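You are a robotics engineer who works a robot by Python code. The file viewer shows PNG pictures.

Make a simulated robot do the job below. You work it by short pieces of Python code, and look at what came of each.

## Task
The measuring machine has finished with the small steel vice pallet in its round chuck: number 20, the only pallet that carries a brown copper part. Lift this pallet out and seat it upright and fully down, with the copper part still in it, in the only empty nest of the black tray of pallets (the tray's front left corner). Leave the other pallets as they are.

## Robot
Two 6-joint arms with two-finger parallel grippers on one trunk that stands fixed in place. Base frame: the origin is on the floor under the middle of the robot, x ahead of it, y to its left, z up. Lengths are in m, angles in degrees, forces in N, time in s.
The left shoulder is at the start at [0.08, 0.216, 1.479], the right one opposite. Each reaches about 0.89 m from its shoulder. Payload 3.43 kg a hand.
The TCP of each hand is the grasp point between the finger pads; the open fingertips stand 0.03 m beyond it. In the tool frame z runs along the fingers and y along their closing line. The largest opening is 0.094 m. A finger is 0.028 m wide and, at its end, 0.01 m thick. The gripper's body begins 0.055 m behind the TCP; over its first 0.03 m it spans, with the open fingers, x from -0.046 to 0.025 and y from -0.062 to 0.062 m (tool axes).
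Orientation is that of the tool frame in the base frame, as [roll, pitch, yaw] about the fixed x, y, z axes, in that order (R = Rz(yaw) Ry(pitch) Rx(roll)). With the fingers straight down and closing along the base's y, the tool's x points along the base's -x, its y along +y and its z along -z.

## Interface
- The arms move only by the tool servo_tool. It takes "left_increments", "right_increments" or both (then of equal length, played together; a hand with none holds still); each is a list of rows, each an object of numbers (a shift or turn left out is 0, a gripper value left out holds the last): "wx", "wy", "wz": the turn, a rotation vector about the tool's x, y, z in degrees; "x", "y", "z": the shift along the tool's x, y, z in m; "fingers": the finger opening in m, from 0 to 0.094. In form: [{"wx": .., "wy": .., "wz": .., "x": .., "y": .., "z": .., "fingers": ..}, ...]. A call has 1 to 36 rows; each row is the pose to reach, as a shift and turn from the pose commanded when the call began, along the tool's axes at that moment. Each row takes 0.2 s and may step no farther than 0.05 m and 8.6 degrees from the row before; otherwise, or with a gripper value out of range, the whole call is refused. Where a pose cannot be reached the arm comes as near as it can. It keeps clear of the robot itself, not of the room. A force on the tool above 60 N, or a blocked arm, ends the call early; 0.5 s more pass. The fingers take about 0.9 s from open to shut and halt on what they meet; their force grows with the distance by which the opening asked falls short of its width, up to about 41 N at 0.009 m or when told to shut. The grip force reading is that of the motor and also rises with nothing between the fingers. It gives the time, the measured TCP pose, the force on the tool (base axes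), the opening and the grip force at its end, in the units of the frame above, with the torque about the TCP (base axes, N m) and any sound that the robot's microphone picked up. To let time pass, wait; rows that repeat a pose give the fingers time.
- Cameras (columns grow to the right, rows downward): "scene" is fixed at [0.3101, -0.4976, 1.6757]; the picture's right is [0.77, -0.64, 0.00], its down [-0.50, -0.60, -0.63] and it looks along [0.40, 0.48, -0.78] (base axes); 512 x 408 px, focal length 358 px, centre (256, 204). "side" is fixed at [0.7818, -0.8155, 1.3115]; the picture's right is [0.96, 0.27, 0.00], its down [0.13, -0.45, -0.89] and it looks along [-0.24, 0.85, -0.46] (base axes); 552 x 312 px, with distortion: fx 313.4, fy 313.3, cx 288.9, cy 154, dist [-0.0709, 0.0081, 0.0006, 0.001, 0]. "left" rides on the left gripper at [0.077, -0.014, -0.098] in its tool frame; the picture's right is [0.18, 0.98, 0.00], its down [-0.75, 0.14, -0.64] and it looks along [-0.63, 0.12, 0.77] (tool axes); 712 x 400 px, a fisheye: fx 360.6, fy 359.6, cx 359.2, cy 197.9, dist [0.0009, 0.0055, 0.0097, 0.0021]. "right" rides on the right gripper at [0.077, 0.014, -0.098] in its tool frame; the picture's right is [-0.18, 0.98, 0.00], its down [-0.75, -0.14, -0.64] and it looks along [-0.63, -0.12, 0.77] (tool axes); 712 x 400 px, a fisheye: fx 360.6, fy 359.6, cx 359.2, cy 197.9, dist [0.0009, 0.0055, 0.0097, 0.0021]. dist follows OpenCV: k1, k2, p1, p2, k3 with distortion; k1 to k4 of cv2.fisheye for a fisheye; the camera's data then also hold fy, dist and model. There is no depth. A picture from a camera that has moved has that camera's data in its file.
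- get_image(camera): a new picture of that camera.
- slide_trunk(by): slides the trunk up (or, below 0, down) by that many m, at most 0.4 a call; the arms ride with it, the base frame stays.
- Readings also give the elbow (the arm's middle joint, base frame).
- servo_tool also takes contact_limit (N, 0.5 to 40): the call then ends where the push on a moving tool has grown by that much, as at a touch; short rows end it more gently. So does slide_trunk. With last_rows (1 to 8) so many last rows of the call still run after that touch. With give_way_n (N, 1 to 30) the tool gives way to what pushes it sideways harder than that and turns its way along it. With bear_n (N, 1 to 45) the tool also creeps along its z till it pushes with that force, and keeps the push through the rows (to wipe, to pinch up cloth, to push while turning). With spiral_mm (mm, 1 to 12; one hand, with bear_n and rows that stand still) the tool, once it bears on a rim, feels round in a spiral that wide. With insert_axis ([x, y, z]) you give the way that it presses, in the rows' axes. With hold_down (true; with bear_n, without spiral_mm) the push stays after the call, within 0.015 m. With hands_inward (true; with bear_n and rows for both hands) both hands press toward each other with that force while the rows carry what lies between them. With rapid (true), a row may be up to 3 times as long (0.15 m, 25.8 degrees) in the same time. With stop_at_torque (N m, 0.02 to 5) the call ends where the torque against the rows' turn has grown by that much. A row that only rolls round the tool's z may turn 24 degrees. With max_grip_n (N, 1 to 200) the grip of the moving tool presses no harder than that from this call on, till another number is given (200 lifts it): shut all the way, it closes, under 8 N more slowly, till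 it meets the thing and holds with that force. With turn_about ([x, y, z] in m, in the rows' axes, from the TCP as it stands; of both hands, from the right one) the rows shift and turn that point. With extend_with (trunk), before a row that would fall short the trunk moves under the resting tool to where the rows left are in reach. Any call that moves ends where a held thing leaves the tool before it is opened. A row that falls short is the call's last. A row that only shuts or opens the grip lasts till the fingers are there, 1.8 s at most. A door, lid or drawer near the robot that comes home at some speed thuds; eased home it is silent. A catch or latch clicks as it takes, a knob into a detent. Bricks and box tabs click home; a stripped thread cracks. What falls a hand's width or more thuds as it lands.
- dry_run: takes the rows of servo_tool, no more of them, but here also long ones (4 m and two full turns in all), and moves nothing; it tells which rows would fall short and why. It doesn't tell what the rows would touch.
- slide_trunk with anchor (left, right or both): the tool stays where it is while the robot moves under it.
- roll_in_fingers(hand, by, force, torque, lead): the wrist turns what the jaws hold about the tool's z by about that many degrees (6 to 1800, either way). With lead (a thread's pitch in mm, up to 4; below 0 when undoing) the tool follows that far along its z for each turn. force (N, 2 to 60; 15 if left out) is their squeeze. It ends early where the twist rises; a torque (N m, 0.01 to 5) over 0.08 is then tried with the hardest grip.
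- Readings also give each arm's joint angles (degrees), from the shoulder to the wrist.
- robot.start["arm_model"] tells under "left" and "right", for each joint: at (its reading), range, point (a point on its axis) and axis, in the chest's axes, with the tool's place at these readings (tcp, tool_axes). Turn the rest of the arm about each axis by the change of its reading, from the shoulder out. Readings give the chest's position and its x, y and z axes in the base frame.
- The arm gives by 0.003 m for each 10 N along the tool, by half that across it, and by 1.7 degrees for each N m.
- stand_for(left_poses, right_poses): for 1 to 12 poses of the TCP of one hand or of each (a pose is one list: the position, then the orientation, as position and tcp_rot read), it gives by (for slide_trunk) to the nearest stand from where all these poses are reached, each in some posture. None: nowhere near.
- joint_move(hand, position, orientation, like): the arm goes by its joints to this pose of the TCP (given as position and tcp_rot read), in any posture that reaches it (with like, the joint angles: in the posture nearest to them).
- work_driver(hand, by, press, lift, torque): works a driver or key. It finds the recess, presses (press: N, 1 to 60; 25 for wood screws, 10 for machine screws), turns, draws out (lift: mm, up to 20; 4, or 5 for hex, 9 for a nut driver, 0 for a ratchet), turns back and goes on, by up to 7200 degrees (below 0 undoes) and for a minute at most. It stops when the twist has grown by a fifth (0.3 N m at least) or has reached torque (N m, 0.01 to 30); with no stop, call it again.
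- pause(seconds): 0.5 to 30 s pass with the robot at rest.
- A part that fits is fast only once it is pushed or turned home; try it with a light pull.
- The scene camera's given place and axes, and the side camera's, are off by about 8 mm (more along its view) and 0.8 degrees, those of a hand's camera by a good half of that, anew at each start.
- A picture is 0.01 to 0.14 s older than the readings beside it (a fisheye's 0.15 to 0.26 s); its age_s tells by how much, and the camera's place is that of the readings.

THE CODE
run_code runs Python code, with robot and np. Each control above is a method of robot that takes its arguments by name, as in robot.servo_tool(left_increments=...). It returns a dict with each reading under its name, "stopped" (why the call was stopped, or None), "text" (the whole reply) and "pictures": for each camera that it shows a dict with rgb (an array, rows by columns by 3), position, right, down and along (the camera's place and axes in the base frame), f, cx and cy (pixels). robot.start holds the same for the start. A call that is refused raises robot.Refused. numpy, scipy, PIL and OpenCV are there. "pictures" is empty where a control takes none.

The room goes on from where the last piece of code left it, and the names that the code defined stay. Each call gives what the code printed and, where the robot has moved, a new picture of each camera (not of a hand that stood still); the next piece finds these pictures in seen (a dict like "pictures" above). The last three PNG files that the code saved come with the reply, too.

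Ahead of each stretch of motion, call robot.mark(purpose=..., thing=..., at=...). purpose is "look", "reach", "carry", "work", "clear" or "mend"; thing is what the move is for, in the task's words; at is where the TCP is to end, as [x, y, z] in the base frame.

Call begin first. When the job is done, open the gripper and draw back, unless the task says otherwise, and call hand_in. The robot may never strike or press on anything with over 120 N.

Request:
begin()

```text
The code runs in /workdir/runs/start0.
time: 0.0
left_position: [0.4893, 0.5256, 1.0776]
left_tcp_rot: [-179.9, 0.0, -180.0]
left_wrist_force: [-0.2, 0.6, -0.3]
left_torque: [-0.01, 0.03, -0.02]
left_opening: 0.0938
left_grip_force: 0.2
left_joint angles: [37.2, 29.5, 0.0, 85.6, 0.0, -115.1, -37.2]
left_elbow: [0.25, 0.343, 1.1789]
right_position: [0.5951, -0.282, 1.0775]
right_tcp_rot: [-180.0, 0.1, -179.9]
right_wrist_force: [0.1, 0.0, 0.4]
right_torque: [0.05, 0.0, 0.02]
right_opening: 0.0939
right_grip_force: 0.1
right_joint angles: [7.3, 30.3, 0.0, 84.2, 0.0, -114.6, -7.3]
right_elbow: [0.2933, -0.2457, 1.1858]
trunk travel left (down, up): [-0.81, 0.03]
chest position: [0.0012, -0.0013, 1.4786]
chest axes: [[1.0, 0.0, -0.0003], [0.0, 1.0, -0.0001], [0.0003, 0.0001, 1.0]]
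at 0 s; pictures: scene, right, left, side
```

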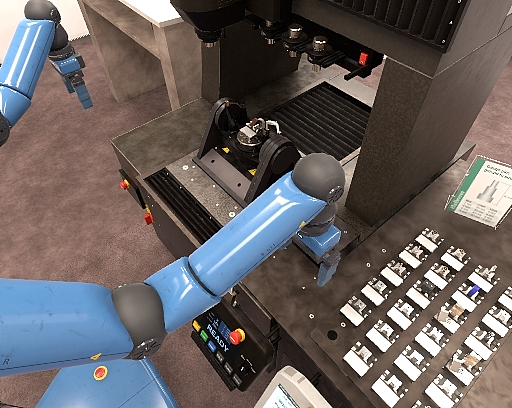

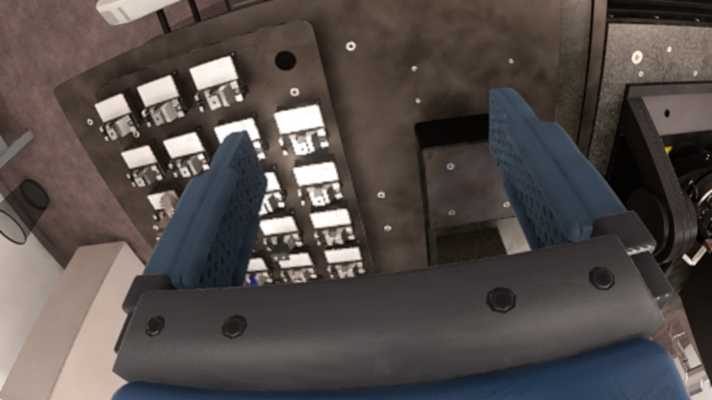

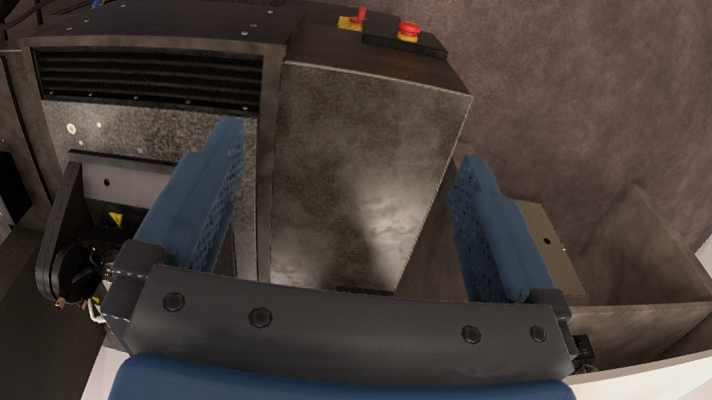

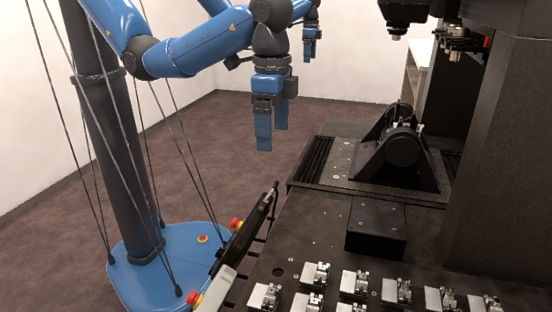

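```python
import numpy as np, cv2
from PIL import Image
S=robot.start
print(S.keys())
for k,p in S['pictures'].items():
    print(k,{a:b for a,b in p.items() if a!='rgb'})
def crop(p,box,s,name):
    im=Image.fromarray(np.asarray(p['rgb']).astype(np.uint8)).crop(box)
    im=im.resize((im.width*s,im.height*s),Image.BICUBIC); im.save(name)
P=S['pictures']
crop(P['scene'],(190,80,330,210),7,'a.png')
crop(P['scene'],(300,210,512,408),5,'b.png')
crop(P['side'],(330,80,470,210),7,'c.png')
print(S['arm_model'])
```

```text
dict_keys(['stopped', 'text', 'time', 'left_position', 'left_tcp_rot', 'left_wrist_force', 'left_torque', 'left_opening', 'left_grip_force', 'left_joint angles', 'left_elbow', 'right_position', 'right_tcp_rot', 'right_wrist_force', 'right_torque', 'right_opening', 'right_grip_force', 'right_joint angles', 'right_elbow', 'trunk travel left (down, up)', 'chest position', 'chest axes', 'pictures', 'arm_model'])
scene {'position': array([ 0.3101, -0.4976,  1.6757]), 'right': array([ 0.7668, -0.6419,  0.    ]), 'down': array([-0.5   , -0.5973, -0.627 ]), 'along': array([ 0.4025,  0.4808, -0.779 ]), 'f': 358.0, 'cx': 256.0, 'cy': 204.0, 'age_s': 0.033}
right {'position': array([ 0.5175, -0.2661,  1.1748]), 'right': array([0.1845, 0.9828, 0.001 ]), 'down': array([ 0.753 , -0.142 ,  0.6425]), 'along': array([ 0.6316, -0.1179, -0.7663]), 'f': 360.6, 'cx': 359.2, 'cy': 197.9, 'fy': 359.6, 'dist': array([0.0009, 0.0055, 0.0097, 0.0021]), 'model': 'fisheye', 'age_s': 0.234}
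left {'position': array([0.413 , 0.5124, 1.1752]), 'right': array([-1.836e-01,  9.830e-01,  9.000e-04]), 'down': array([0.7544, 0.1403, 0.6412]), 'along': array([ 0.6302,  0.1184, -0.7674]), 'f': 360.6, 'cx': 359.2, 'cy': 197.9, 'fy': 359.6, 'dist': array([0.0009, 0.0055, 0.0097, 0.0021]), 'model': 'fisheye', 'age_s': 0.187}
side {'position': array([ 0.7818, -0.8155,  1.3115]), 'right': array([0.9616, 0.2746, 0.    ]), 'down': array([ 0.1273, -0.4457, -0.8861]), 'along': array([-0.2433,  0.852 , -0.4635]), 'f': 313.4, 'cx': 288.9, 'cy': 154.0, 'fy': 313.3, 'dist': array([-0.0709,  0.0081,  0.0006,  0.001 ,  0.    ]), 'model': 'radial', 'age_s': 0.039}
{'left': {'at': [37.2, 29.48, 0.0, 85.61, 0.0, -115.08, -37.2], 'range': [[-107.0, 107.0], [-66.0, 124.0], [0.0, 0.0], [2.0, 147.0], [-164.0, 164.0], [-115.0, 115.0], [-172.0, 172.0]], 'point': [[0.0796, 0.2155, 0.1021], [0.0796, 0.2156, 0.0002], [0.1222, 0.2479, -0.0944], [0.2474, 0.3429, -0.297], [0.3332, 0.408, -0.2874], [0.4889, 0.5263, -0.1958], [0.489, 0.5263, -0.2658]], 'axis': [[-0.0003, -0.0001, 1.0], [0.6047, -0.7965, 0.0001], [0.0, 0.0, 0.0], [0.6047, -0.7965, 0.0001], [-0.7212, -0.5476, -0.4242], [0.6047, -0.7965, 0.0001], [-0.0002, -0.0001, 1.0]], 'slides': [False, False, False, False, False, False, False], 'tcp': [0.489, 0.5263, -0.4008], 'tool_axes': [[-1.0, 0.0, -0.0002], [0.0, 1.0, 0.0001], [0.0002, 0.0001, -1.0]]}, 'right': {'at': [7.34, 30.35, 0.0, 84.22, 0.0, -114.56, -7.34], 'range': [[-107.0, 107.0], [-66.0, 124.0], [0.0, 0.0], [2.0, 147.0], [-164.0, 164.0], [-115.0, 115.0], [-172.0, 172.0]], 'point': [[0.0796, -0.2157, 0.1021], [0.0796, -0.2157, 0.0002], [0.1341, -0.2227, -0.0936], [0.293, -0.2432, -0.2938], [0.3999, -0.257, -0.2852], [0.5947, -0.2821, -0.1954], [0.5947, -0.2821, -0.2654]], 'axis': [[0.0003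, 0.0001, -1.0], [-0.1278, -0.9918, -0.0001], [0.0, 0.0, 0.0], [-0.1278, -0.9918, -0.0001], [0.9019, -0.1163, 0.4159], [-0.1278, -0.9918, 0.0], [0.0004, 0.0, -1.0]], 'slides': [False, False, False, False, False, False, False], 'tcp': [0.5947, -0.2821, -0.4004], 'tool_axes': [[-1.0, 0.0, -0.0004], [0.0, 1.0, 0.0], [0.0004, 0.0, -1.0]]}}
at 0 s; pictures: a.png, b.png, c.png
```

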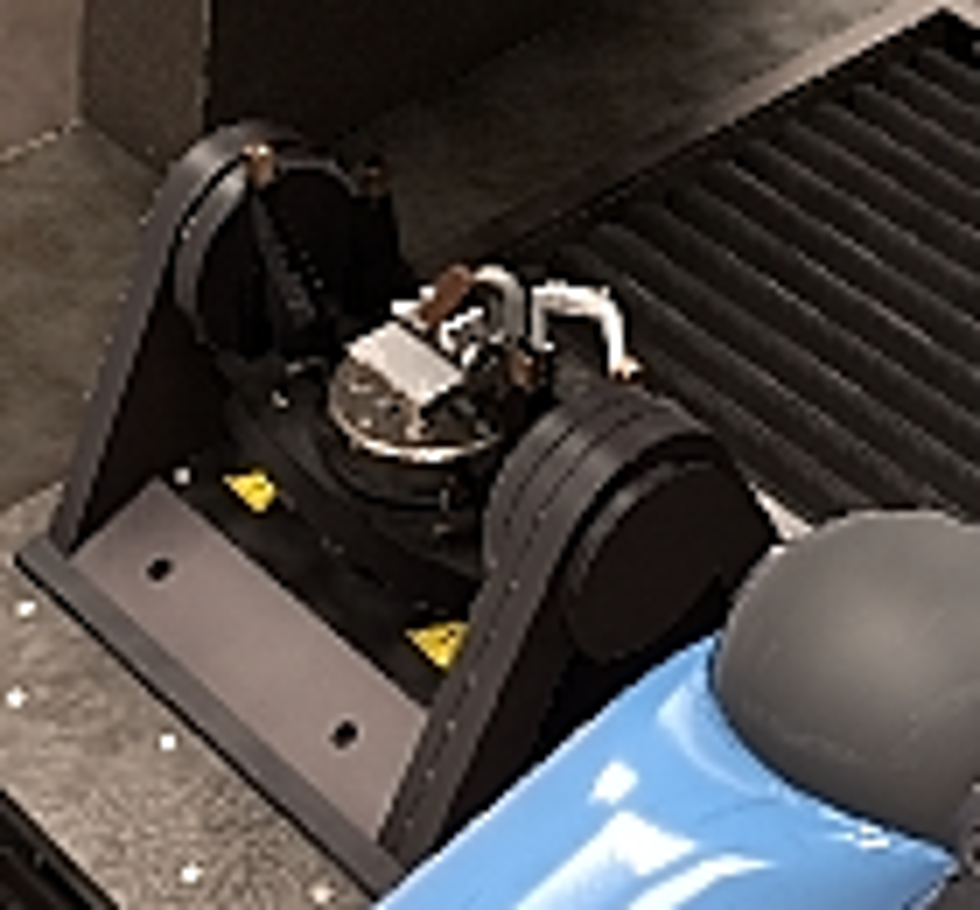

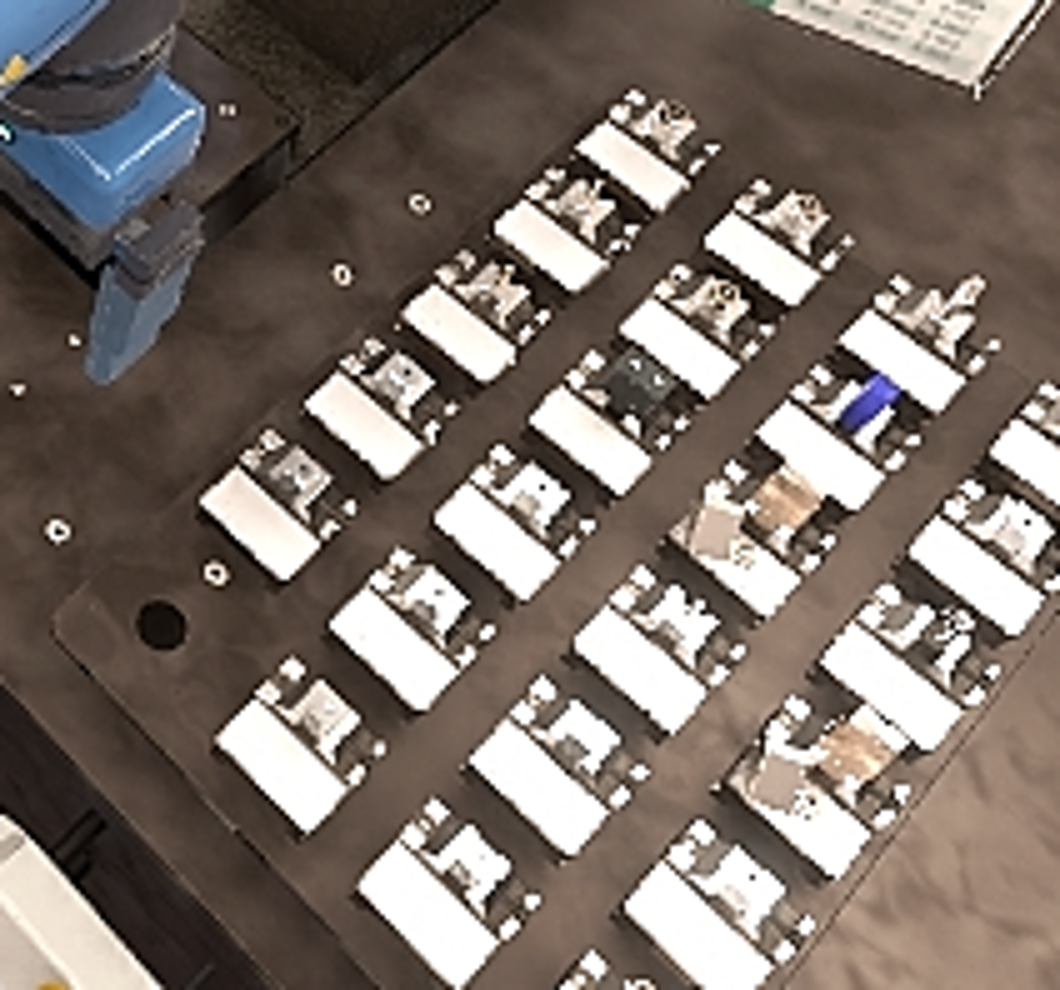

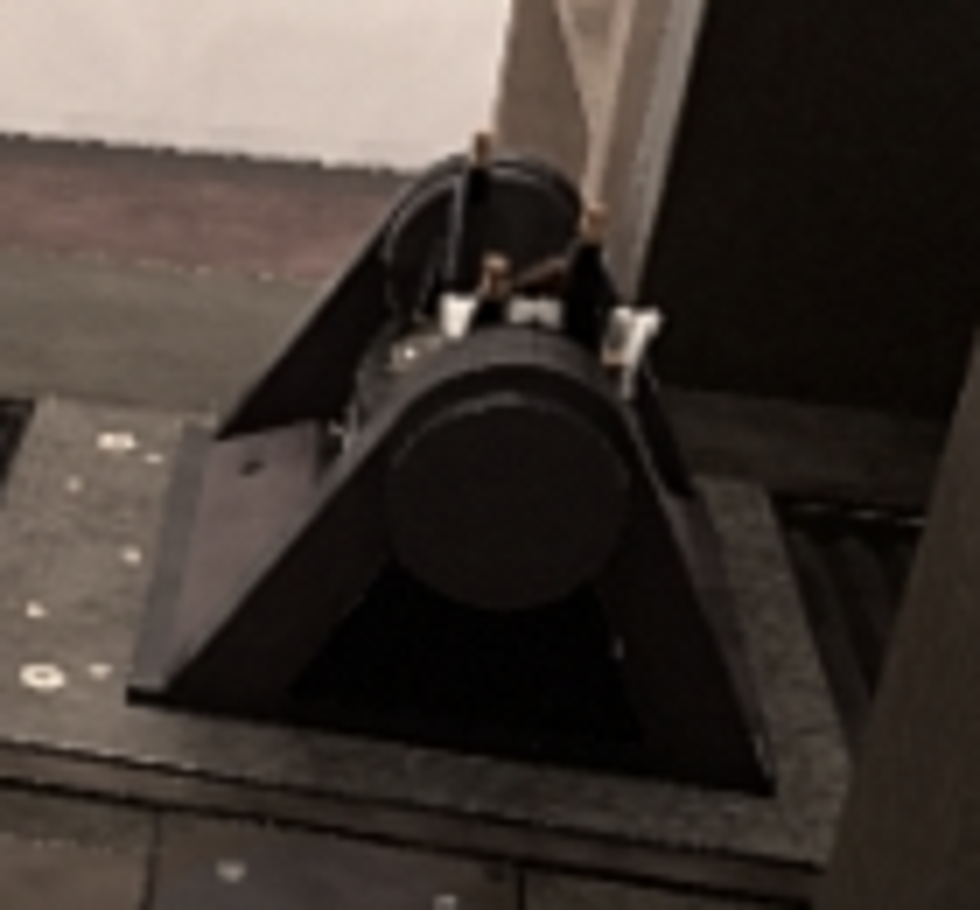

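```python
crop(P['right'],(40,0,420,300),3,'a.png')
crop(P['left'],(0,130,200,370),5,'b.png')
crop(P['side'],(230,230,420,312),6,'c.png')
def ray(p,u,v):
    K=np.array([[p['f'],0,p['cx']],[0,p.get('fy',p['f']),p['cy']],[0,0,1.]])
    pt=np.array([[[u,v]]],float)
    m=p.get('model')
    if m=='fisheye': q=cv2.fisheye.undistortPoints(pt,K,np.array(p['dist'],float))[0,0]
    elif m=='radial': q=cv2.undistortPoints(pt,K,np.array(p['dist'],float))[0,0]
    else: q=np.array([(u-p['cx'])/p['f'],(v-p['cy'])/p['f']])
    d=q[0]*np.array(p['right'])+q[1]*np.array(p['down'])+np.array(p['along'])
    return np.array(p['position'],float),d/np.linalg.norm(d)
def proj(p,X):
    X=np.atleast_2d(np.array(X,float))-np.array(p['position'])
    c=np.stack([X@p['right'],X@p['down'],X@p['along']],1)
    K=np.array([[p['f'],0,p['cx']],[0,p.get('fy',p['f']),p['cy']],[0,0,1.]])
    m=p.get('model')
    if m=='fisheye': q,_=cv2.fisheye.projectPoints(c[:,None,:],np.zeros(3),np.zeros(3),K,np.array(p['dist'],float))
    else: q,_=cv2.projectPoints(c[:,None,:],np.zeros(3),np.zeros(3),K,np.array(p['dist'],float) if m else None)
    return q[:,0,:]
def tri(*obs):
    A=np.zeros((3,3));b=np.zeros(3);rs=[]
    for p,u,v in obs:
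        o,d=ray(p,u,v);M=np.eye(3)-np.outer(d,d);A+=M;b+=M@o;rs.append((o,M))
    X=np.linalg.solve(A,b)
    return X,[round(float(np.linalg.norm(M@(X-o))),4) for o,M in rs]
def onz(p,u,v,z):
    o,d=ray(p,u,v);return o+d*(z-o[2])/d[2]
np.set_printoptions(precision=4,suppress=True)
print('hole',tri((P['scene'],332,334.7),(P['right'],285.5,60.5),(P['side'],278,272)))
print('copper',tri((P['scene'],253.5,122),(P['side'],406.5,119)))
```

```text
hole (array([ 0.6347, -0.378 ,  0.7884]), [0.0144, 0.0127, 0.0027])
copper (array([0.8942, 0.2155, 0.943 ]), [0.0048, 0.0048])
at 0 s; pictures: a.png, b.png, c.png
```

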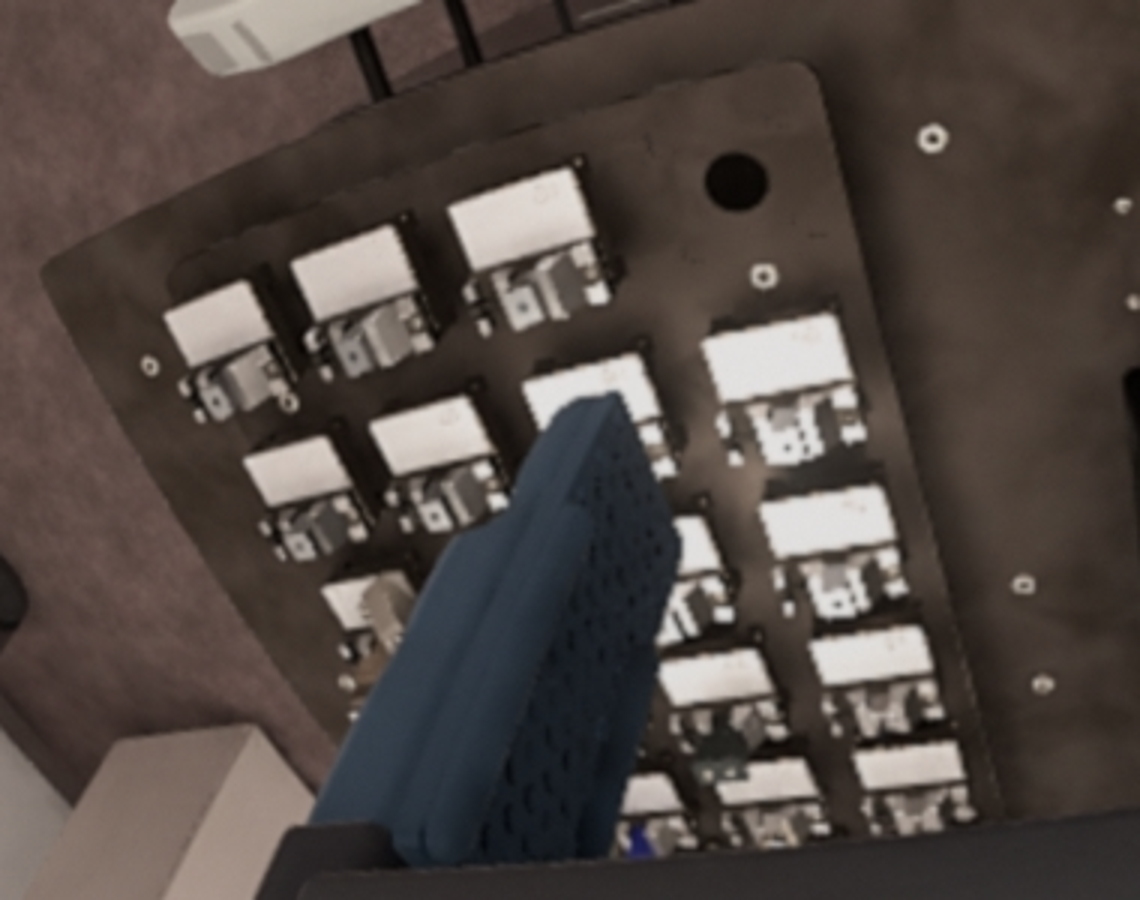

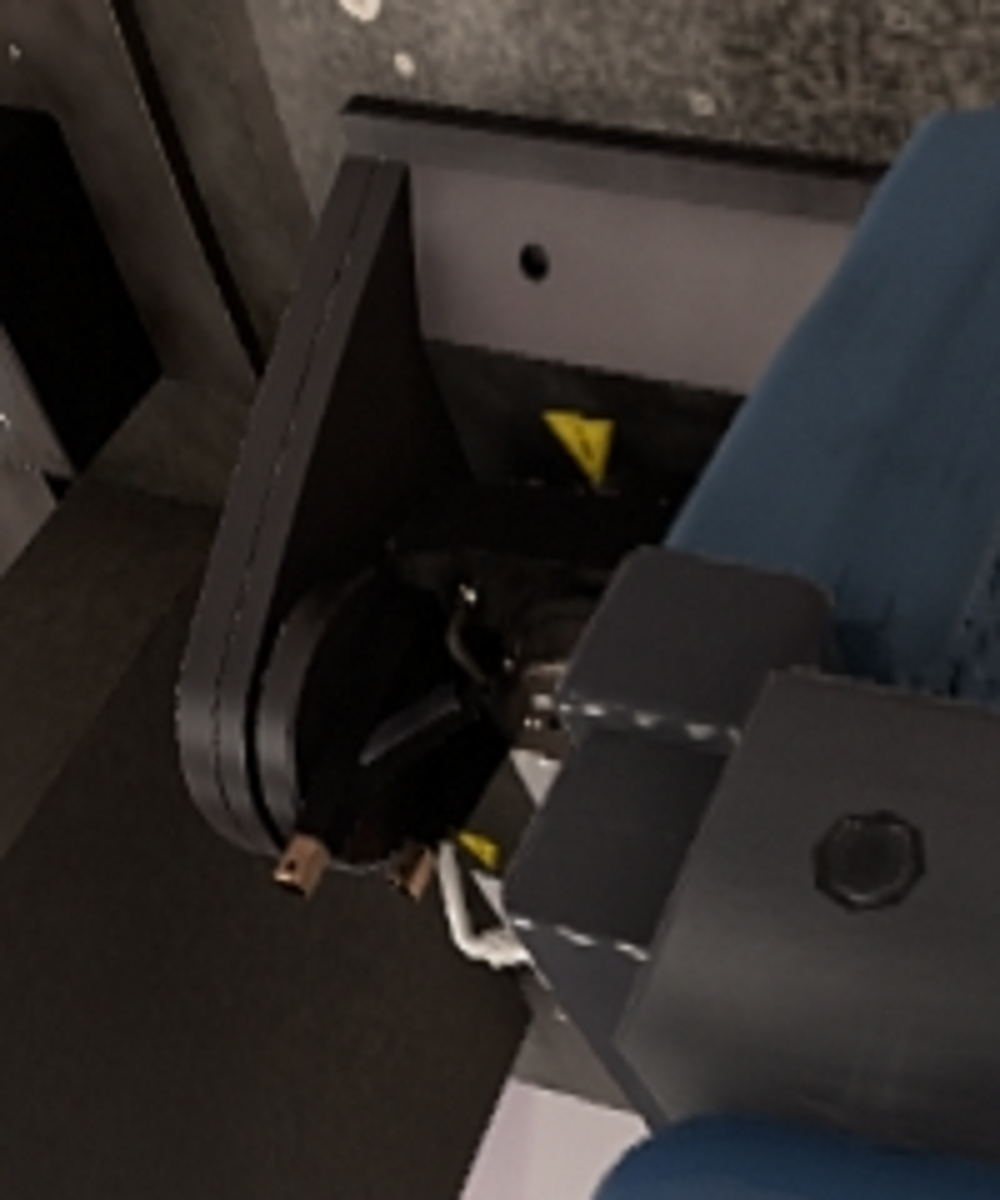

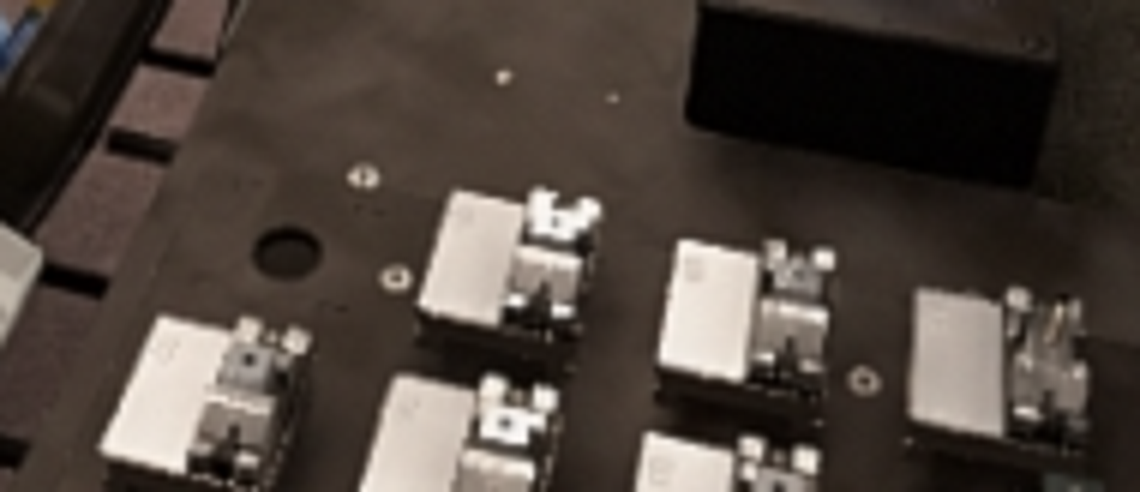

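```python
def crop(p,box,s,name,g=1.0,rot=False,pts=None):
    a=np.asarray(p['rgb']).astype(float)/255
    a=(a**g*255).astype(np.uint8)
    im=Image.fromarray(a).crop(box)
    im=im.resize((int(im.width*s),int(im.height*s)),Image.LANCZOS)
    if pts is not None:
        b=np.array(im)
        for q in pts:
            cv2.circle(b,(int(round((q[0]+.5-box[0])*s)),int(round((q[1]+.5-box[1])*s))),2,(0,255,0),-1)
        im=Image.fromarray(b)
    if rot: im=im.rotate(180)
    im.save(name)
crop(P['scene'],(100,0,420,300),4,'a.png',0.55)
crop(P['side'],(270,0,552,290),4,'b.png',0.55)
crop(P['right'],(400,0,712,300),4,'c.png',0.55)
```

```text
at 0 s; pictures: a.png, b.png, c.png
```

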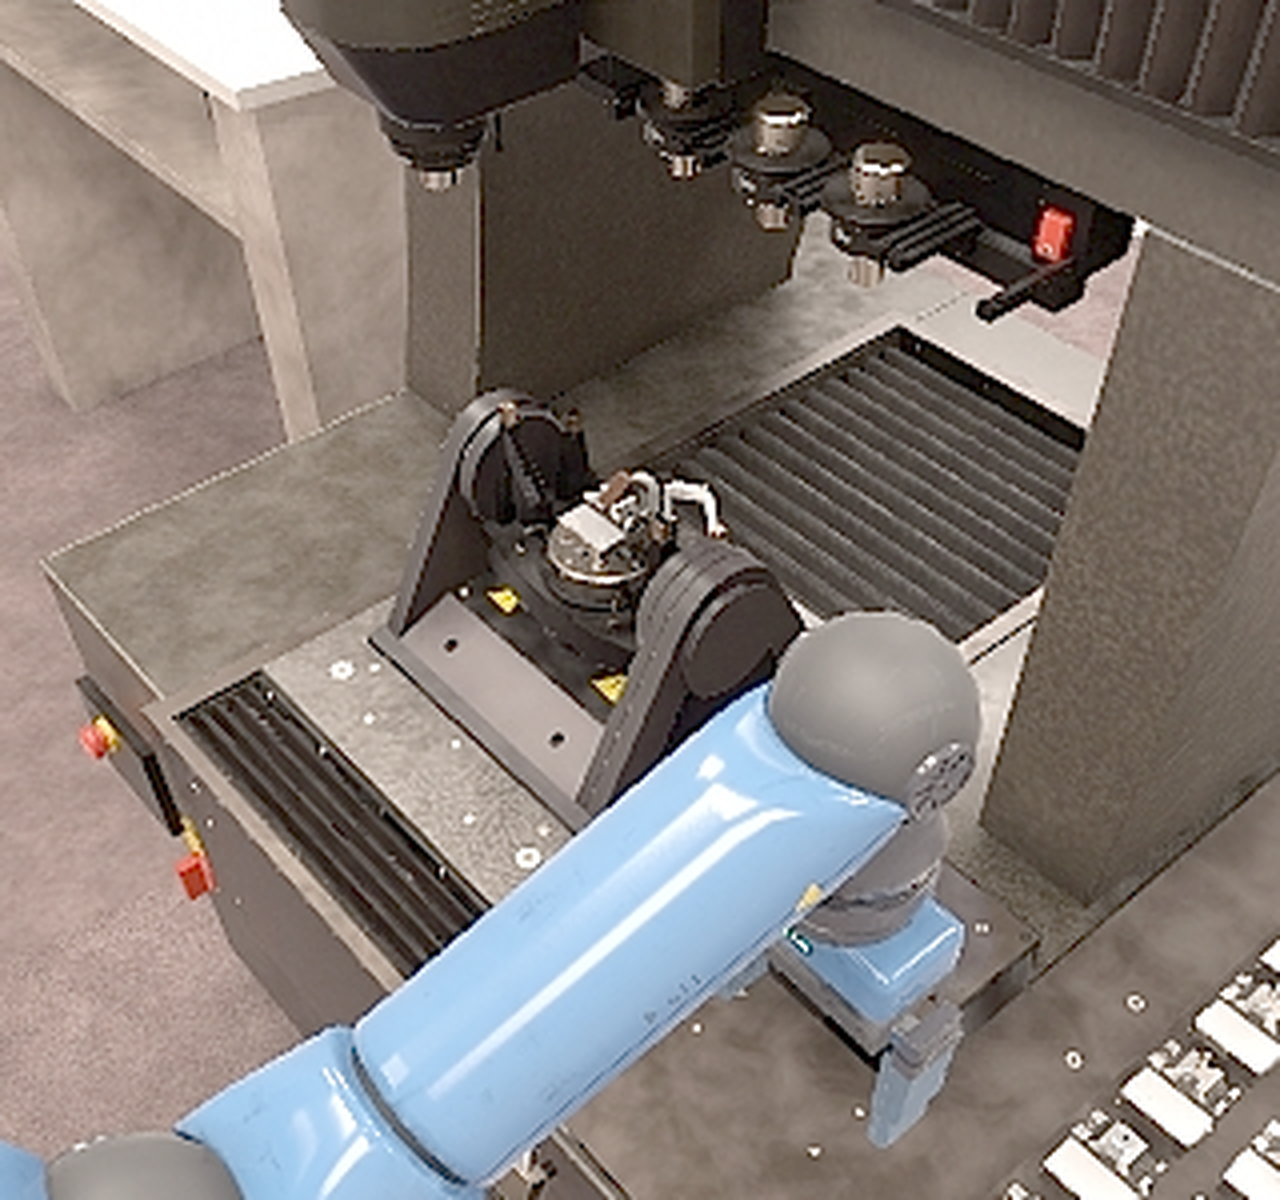

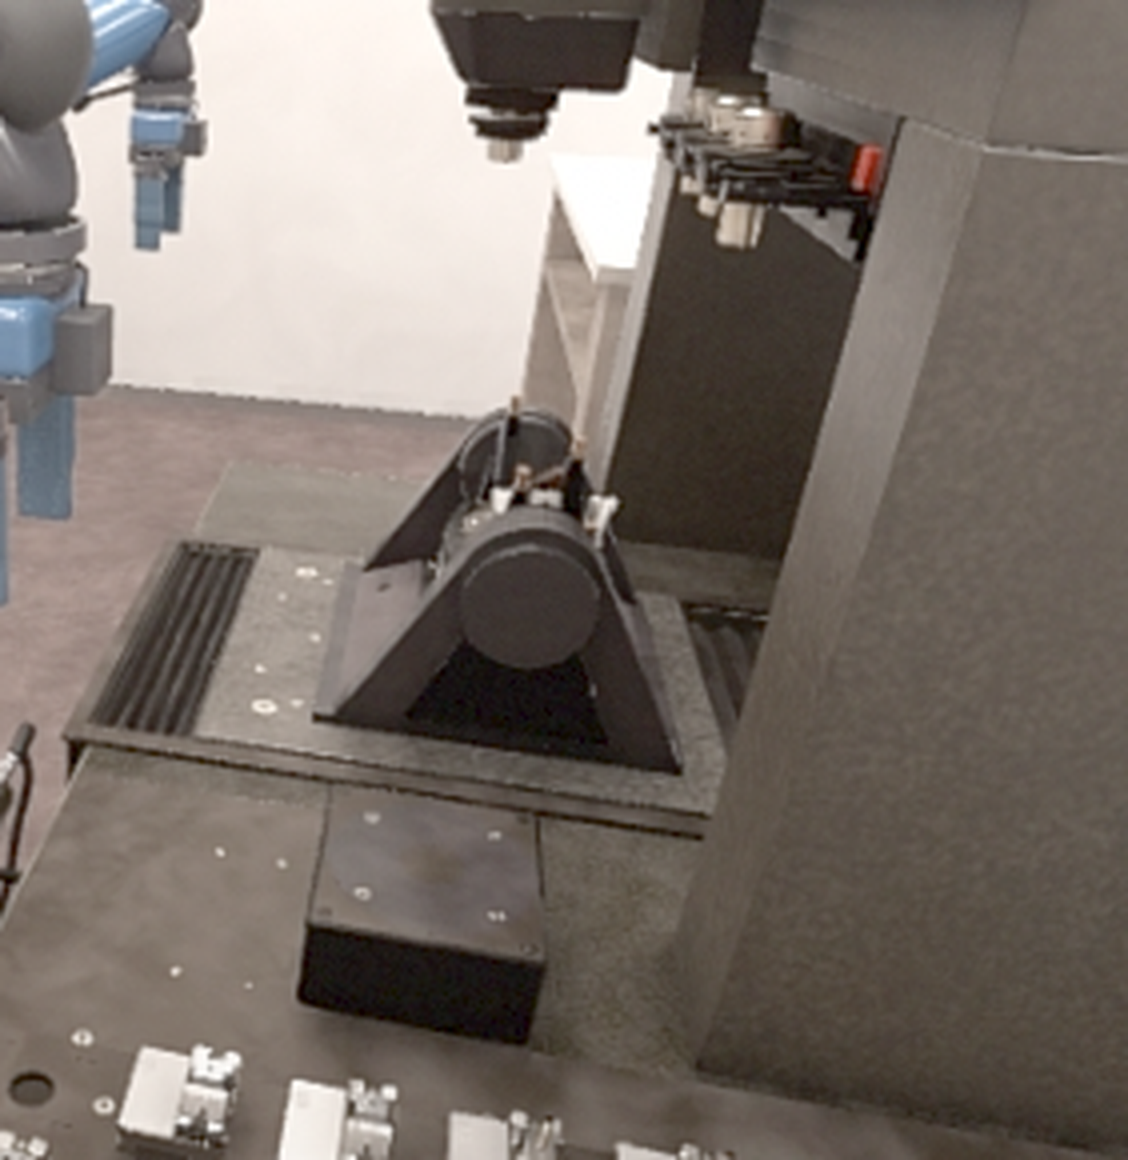

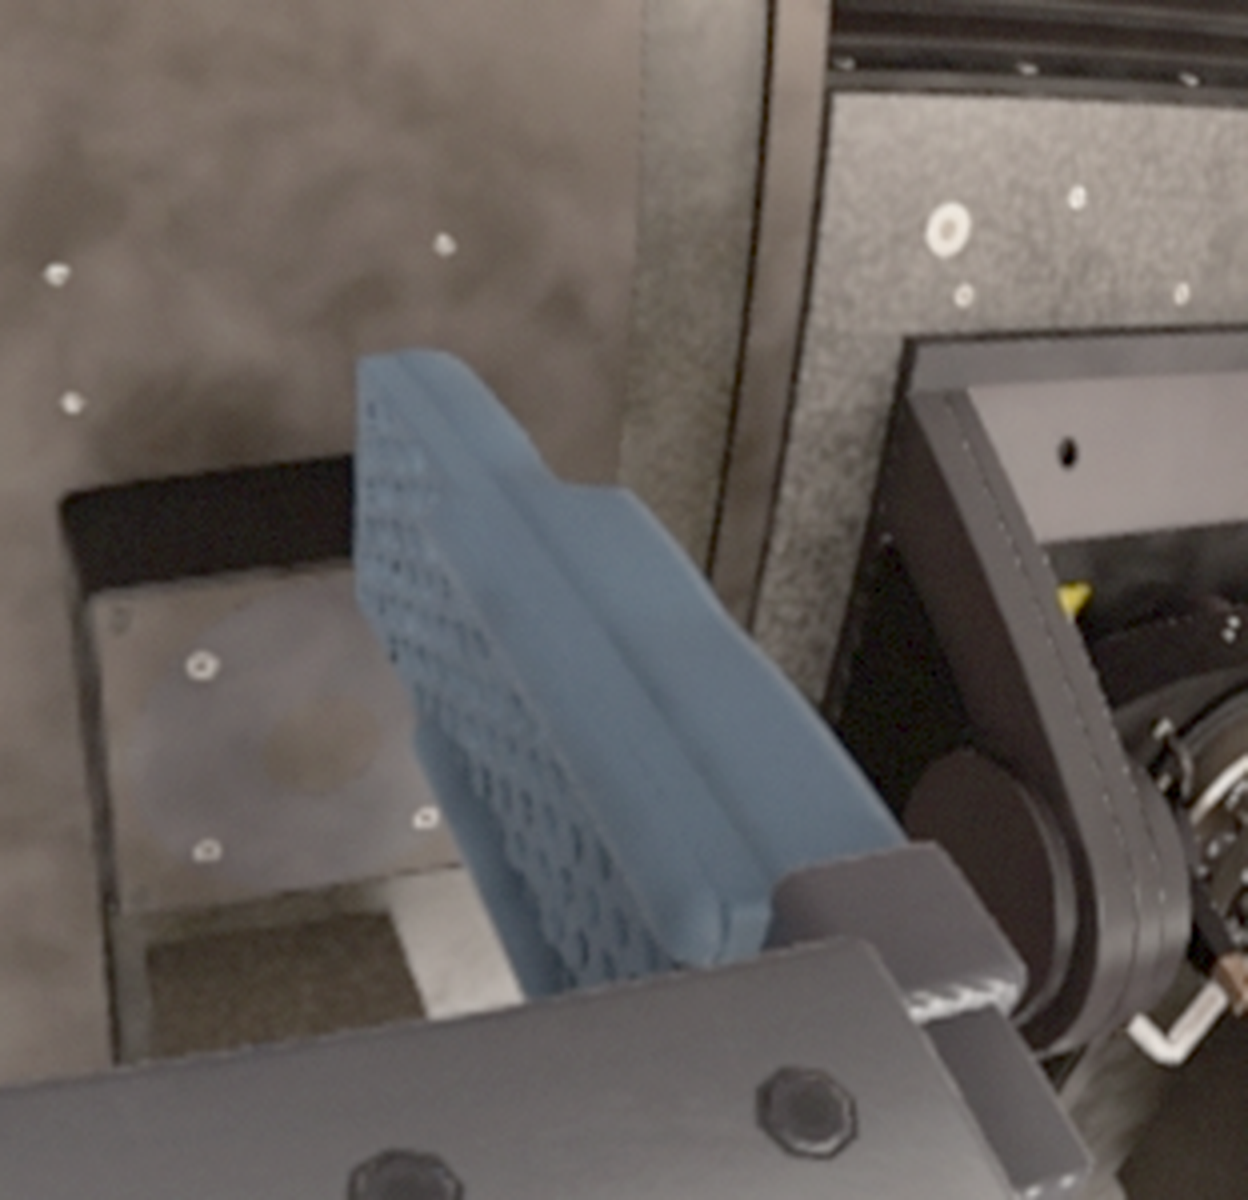

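```python
from scipy.spatial.transform import Rotation as Rot
from scipy.optimize import least_squares
V={'scene':('scene',P['scene']),'side':('side',P['side']),'r0':('right',P['right']),'l0':('left',P['left'])}
OBS={
'hole':{'scene':(332.3,335.0),'r0':(285.5,60.6),'side':(277.8,272.1)},
'tring':{'scene':(343.2,324.6),'r0':(294.3,92),'side':(296,276.3)},
'ring':{'scene':(311.4,316),'r0':(350.7,46),'side':(290.5,259.5)},
's1':{'scene':(303.4,287.7),'r0':(414.2,68.4),'side':(313.8,242.7)},
's2':{'scene':(315,278.2),'r0':(418,100.6),'side':(332.2,246.3)},
'ring2':{'scene':(368.4,264.6),'r0':(381,194.7)},
'ring3':{'scene':(384,250.6),'r0':(387.7,228)},
'bigR':{'scene':(231.75,214.5),'side':(336,176.75),'r0':(637,57.25),'l0':(71.7,129)},
'm1':{'scene':(236.25,207.75),'side':(344.25,175.75),'r0':(641,73.75),'l0':(80.8,142.8)},
'm2':{'scene':(217.25,204.75),'side':(335,167),'r0':(669.25,49.25),'l0':(99.3,125.3)},
'm3':{'scene':(214,186),'side':(348.75,159.5),'r0':(695.5,73.5),'l0':(140.6,150.6)},
'bigL':{'scene':(185.5,167.5),'side':(346.75,143)},
'phR':{'scene':(239.25,184.85),'r0':(667,113.25),'l0':(106.8,182.4)},
'phL':{'scene':(212.75,161.25),'side':(365.75,146.75)},
'b1':{'side':(360.5,223),'r0':(450.5,166.25)},
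'b2':{'side':(394,229),'r0':(451.75,212.75),'scene':(345.5,232)},
'b3':{'side':(393.75,208.75),'r0':(506.5,204.5)},
's3':{'side':(325,213),'r0':(511,61)},
'lens':{'scene':(209.5,45.5),'side':(396,39.5)},
}
CAMS=['scene','side','right','left']
def corr(p,d):
    q=dict(p);A=np.stack([p['right'],p['down'],p['along']],1)
    U,_,Vt=np.linalg.svd(A);A=U@Vt
    q['position']=np.array(p['position'])+A@d[:3]
    B=A@Rot.from_rotvec(d[3:]).as_matrix()
    q['right'],q['down'],q['along']=B[:,0],B[:,1],B[:,2]
    return q
def BA(extra=None,sig=0.4):
    names=list(OBS)
    X0=[tri(*[(V[v][1],u[0]-.5,u[1]-.5) for v,u in OBS[n].items()])[0] for n in names]
    def res(x,verbose=False):
        D={c:x[6*i:6*i+6] for i,c in enumerate(CAMS)}
        X=dict(zip(names,x[24:].reshape(-1,3)));r=[]
        for v,(c,p) in V.items():
            q=corr(p,D[c]);ns=[n for n in names if v in OBS[n]]
            if not ns: continue
            e=proj(q,[X[n] for n in ns])+.5-np.array([OBS[n][v] for n in ns])
            if verbose: print(v,{n:tuple(np.round(k,1).tolist()) for n,k in zip(ns,e) if np.abs(k).max()>0.6})
            r+=list(e.ravel()/sig)
        for c in CAMS:
            k=1 if c in('scene','side') else .55
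            r+=list(D[c][:3]/(np.array([.004,.004,.007])*k))+list(D[c][3:]/np.radians(.5*k))
        if extra: r+=list(extra(X,D))
        return np.array(r)
    s=least_squares(res,np.r_[np.zeros(24),np.ravel(X0)],loss='soft_l1',f_scale=2,x_scale=0.01)
    res(s.x,True)
    return {c:s.x[6*i:6*i+6] for i,c in enumerate(CAMS)},dict(zip(names,s.x[24:].reshape(-1,3)))
def ex(X,D):
    r=[]
    for g in (['ring','s1','s2','ring2','ring3','s3'],['bigR','m1','m2','m3','bigL'],['b1','b2','b3'],['phR','phL']):
        z=np.array([X[n][2] for n in g]);r+=list((z-z.mean())/.0007)
    return r
D,X=BA(ex)
for c in D: print(c,D[c][:3],np.degrees(D[c][3:]))
for n in X: print(n,X[n])
C={v:corr(p,D[c]) for v,(c,p) in V.items()}
def T(**k): return tri(*[(C[v],u[0]-.5,u[1]-.5) for v,u in k.items()])
print('copper',T(scene=(253.8,122.3),side=(407,119)))
print('postFL',T(scene=(227,103),side=(398.8,101)))
print('postFR',T(scene=(265,133),side=(400.7,118.5),l0=(60,303)))
print('postBR',T(scene=(279.3,133),side=(414.7,111),l0=(82,305)))
print('postBL',T(scene=(243.3,105),side=(414.7,111)))
```

```text
scene {}
side {}
r0 {}
l0 {}
scene [-0.0035 -0.0002  0.0121] [-0.1471 -0.4903  0.8965]
side [-0.001  -0.0001  0.0017] [ 0.0545  0.11   -0.3366]
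right [-0.0011  0.0049  0.0045] [-0.2917 -0.1444 -0.0289]
left [ 0.0009 -0.0023 -0.0039] [ 0.2548 -0.034   0.3326]
hole [ 0.6319 -0.3734  0.7886]
tring [ 0.6715 -0.3738  0.7892]
ring [ 0.6396 -0.3015  0.7561]
s1 [ 0.6806 -0.2314  0.7561]
s2 [ 0.7256 -0.2316  0.7559]
ring2 [ 0.8709 -0.3018  0.756 ]
ring3 [ 0.9431 -0.3015  0.756 ]
bigR [0.6868 0.0944 0.7588]
m1 [0.7126 0.1072 0.759 ]
m2 [0.6747 0.1573 0.7589]
m3 [0.714  0.2293 0.7591]
bigL [0.69   0.3688 0.759 ]
phR [0.7699 0.1609 0.7813]
phL [0.7692 0.3095 0.7814]
b1 [ 0.7857 -0.2065  0.8238]
b2 [ 0.8635 -0.2068  0.8238]
b3 [ 0.8632 -0.1285  0.8241]
s3 [ 0.6852 -0.1067  0.756 ]
lens [0.8221 0.3209 1.1786]
copper (array([0.8905, 0.2229, 0.9411]), [0.0009, 0.0009])
postFL (array([0.8635, 0.3252, 0.9701]), [0.0007, 0.0007])
postFR (array([0.8619, 0.1368, 0.9684]), [0.0015, 0.0036, 0.0021])
postBR (array([0.9023, 0.1414, 0.962 ]), [0.0229, 0.0348, 0.023])
postBL (array([0.9215, 0.3146, 0.9416]), [0.0004, 0.0004])
at 0 s; pictures: none, as the robot has not moved
```

```python
crop(P['right'],(180,30,340,170),8,'a.png',0.6)
crop(P['side'],(240,250,340,312),12,'b.png',0.6)
crop(P['scene'],(315,285,395,385),12,'c.png',0.6)
```

```text
at 0 s; pictures: a.png, b.png, c.png
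```

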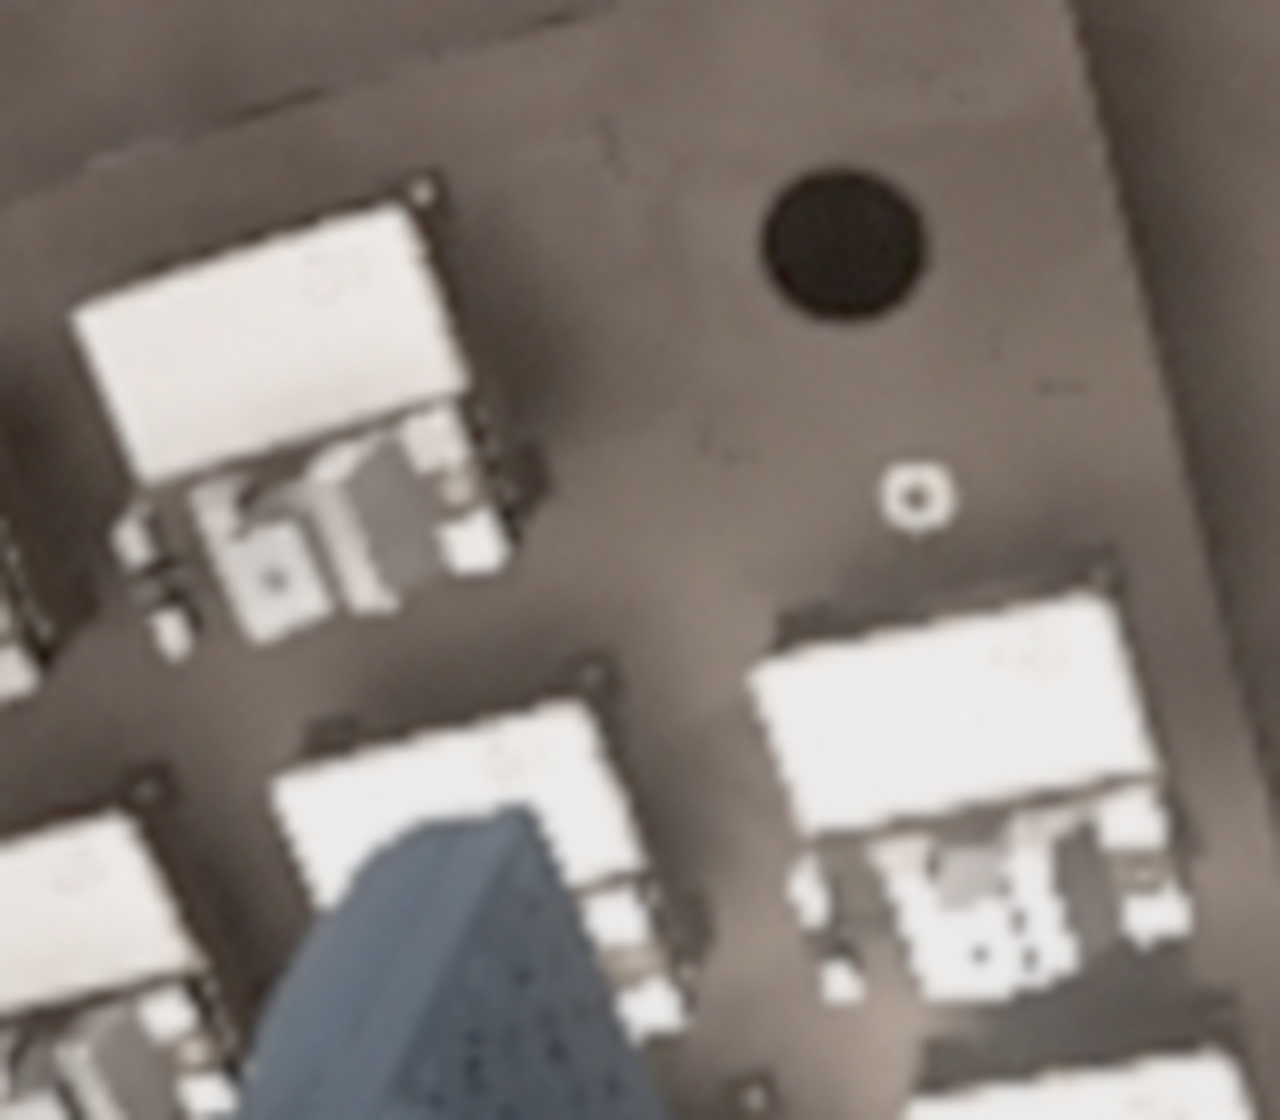

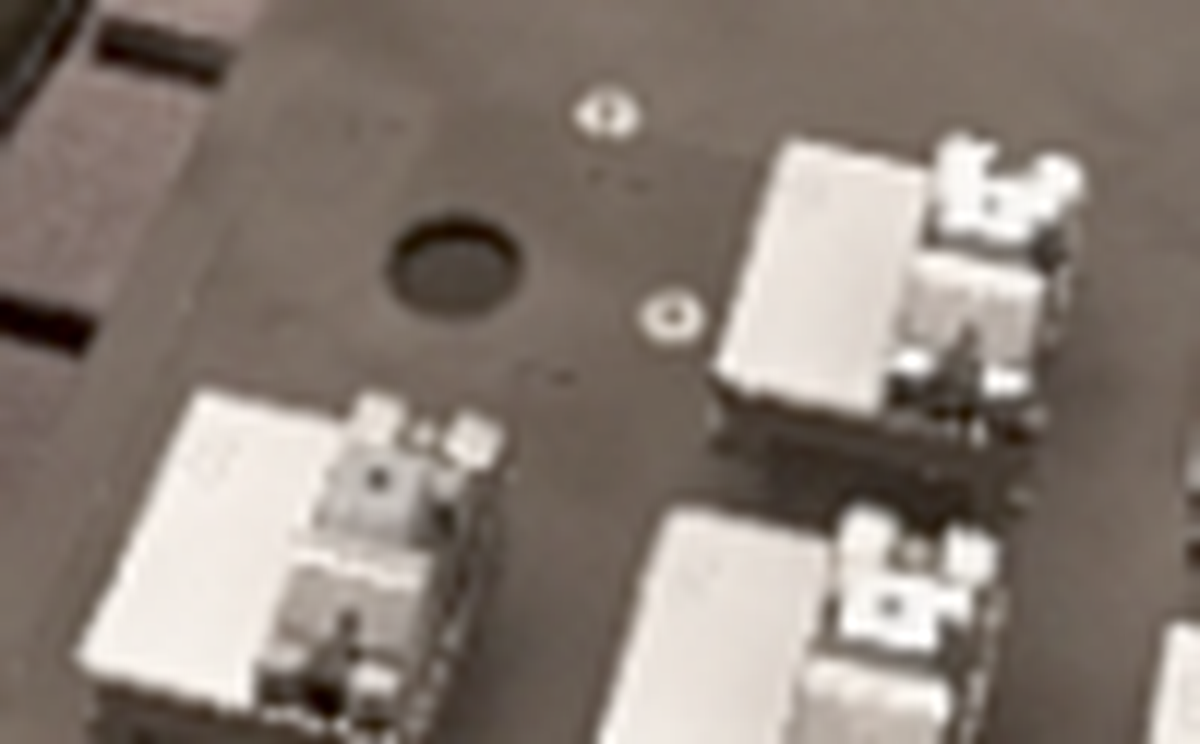

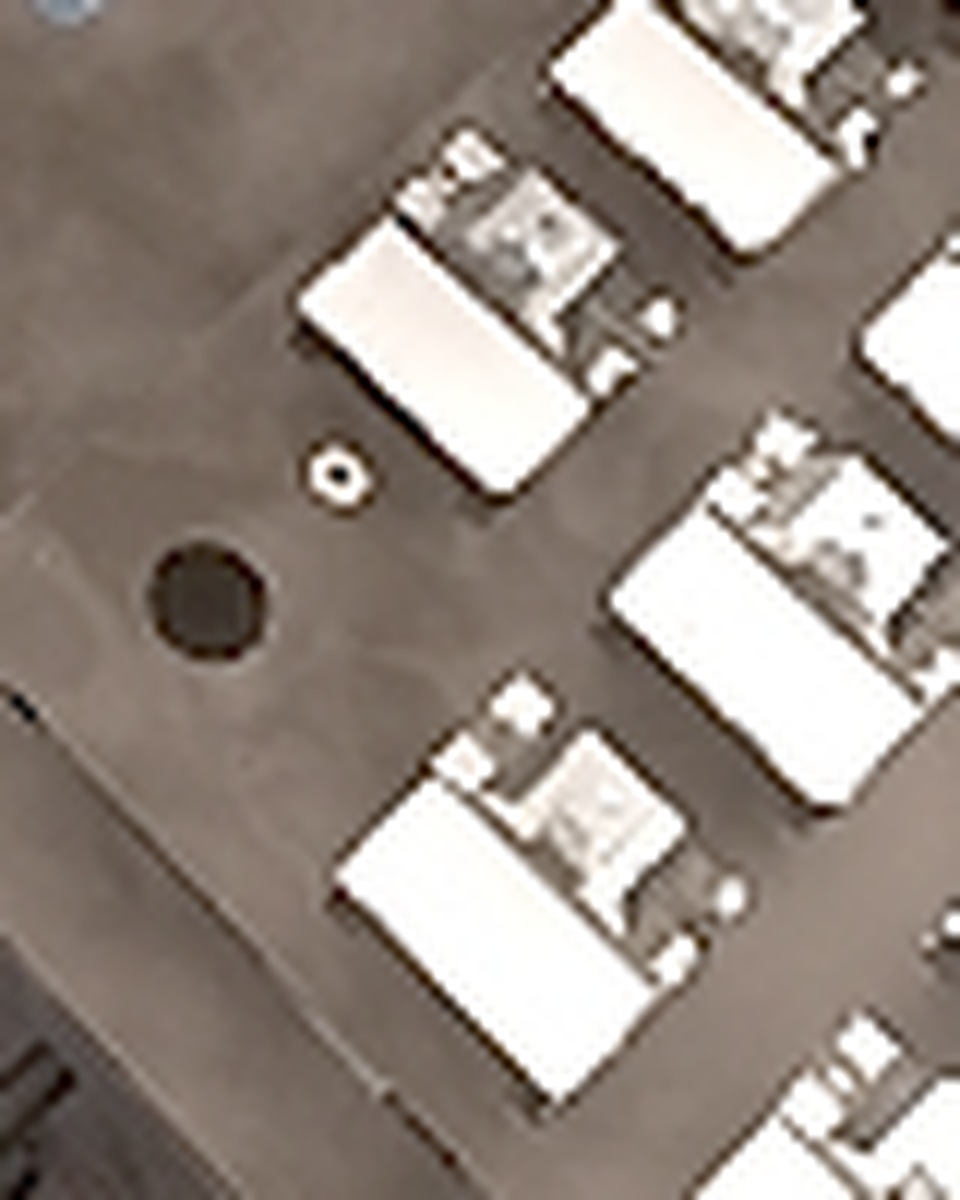

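```python
r=lambda x,y:(180+x/8,30+y/8); s=lambda x,y:(240+x/12,250+y/12); c=lambda x,y:(315+x/12,285+y/12)
OBS.update({
'A_fl':dict(r0=r(400,203),side=s(200,390),scene=c(332,877)),
'A_fr':dict(r0=r(72,313),side=s(76,660),scene=c(558,1103)),
'A_bl':dict(r0=r(470,385),scene=c(432,775)),
'A_br':dict(r0=r(148,487),side=s(250,707),scene=c(660,995)),
'B_fl':dict(r0=r(1103,590),side=s(790,140),scene=c(295,303)),
'B_fr':dict(r0=r(752,667),side=s(714,372),scene=c(503,500)),
'B_bl':dict(r0=r(1157,770),scene=c(390,215)),
'B_br':dict(r0=r(806,835),side=s(878,413),scene=c(592,405)),
})
D,X=BA(ex);C={v:corr(p,D[c]) for v,(c,p) in V.items()}
for n in X:
    if n[:2] in('A_','B_','ho','tr'): print(n,X[n])
print('A part hole',T(r0=r(275,580),side=s(379,479),scene=c(612,803)))
print('B part hole',T(r0=r(980,953),side=s(993,204),scene=c(548,224)))
print('A post bl',T(r0=r(475,542),side=s(473,440),scene=c(521,706)))
print('A post fl',T(r0=r(435,437),side=s(376,418),scene=c(464,762)))
for q in [(760,245),(927,245),(843,168),(843,323)]:
    u=r(*q);print(onz(C['r0'],u[0]-.5,u[1]-.5,X['hole'][2]))
def ortho(p,x0,x1,y0,y1,z,res,g=0.6):
    xs=np.arange(x1,x0,-res);ys=np.arange(y1,y0,-res)
    G=np.array([[x,y,z] for x in xs for y in ys]);uv=proj(p,G).reshape(len(xs),len(ys),2).astype(np.float32)
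    im=cv2.remap(np.asarray(p['rgb']).astype(np.uint8),uv[...,0],uv[...,1],cv2.INTER_CUBIC)
    return ((im/255.)**g*255).astype(np.uint8)
Image.fromarray(np.hstack([ortho(C[v],.57,.76,-.51,-.32,X['hole'][2],.0004) for v in('r0','side','scene')])).save('a.png')
crop(P['scene'],(228,105,288,160),18,'b.png',0.6)
crop(P['side'],(378,92,432,142),18,'c.png',0.6)
```

```text
scene {}
side {}
r0 {}
l0 {}
hole [ 0.6319 -0.3735  0.7878]
tring [ 0.6716 -0.374   0.7884]
A_fl [ 0.6048 -0.4266  0.8065]
A_fr [ 0.6057 -0.4801  0.8074]
A_bl [ 0.6336 -0.4265  0.8053]
A_br [ 0.6344 -0.4798  0.8071]
B_fl [ 0.6846 -0.3467  0.8068]
B_fr [ 0.6851 -0.3998  0.8071]
B_bl [ 0.7149 -0.3465  0.8054]
B_br [ 0.7133 -0.4001  0.8078]
A part hole (array([ 0.6458, -0.4532,  0.8308]), [0.0002, 0.0002, 0.0003])
B part hole (array([ 0.7253, -0.3729,  0.8311]), [0.0001, 0.0001, 0.0001])
A post bl (array([ 0.6532, -0.4298,  0.8151]), [0.0001, 0.0001, 0.0002])
A post fl (array([ 0.6369, -0.4298,  0.8148]), [0.0003, 0.0002, 0.0002])
[ 0.6289 -0.3852  0.7878]
[ 0.6346 -0.362   0.7878]
[ 0.6207 -0.3705  0.7878]
[ 0.6432 -0.3769  0.7878]
at 0 s; pictures: a.png, b.png, c.png
```

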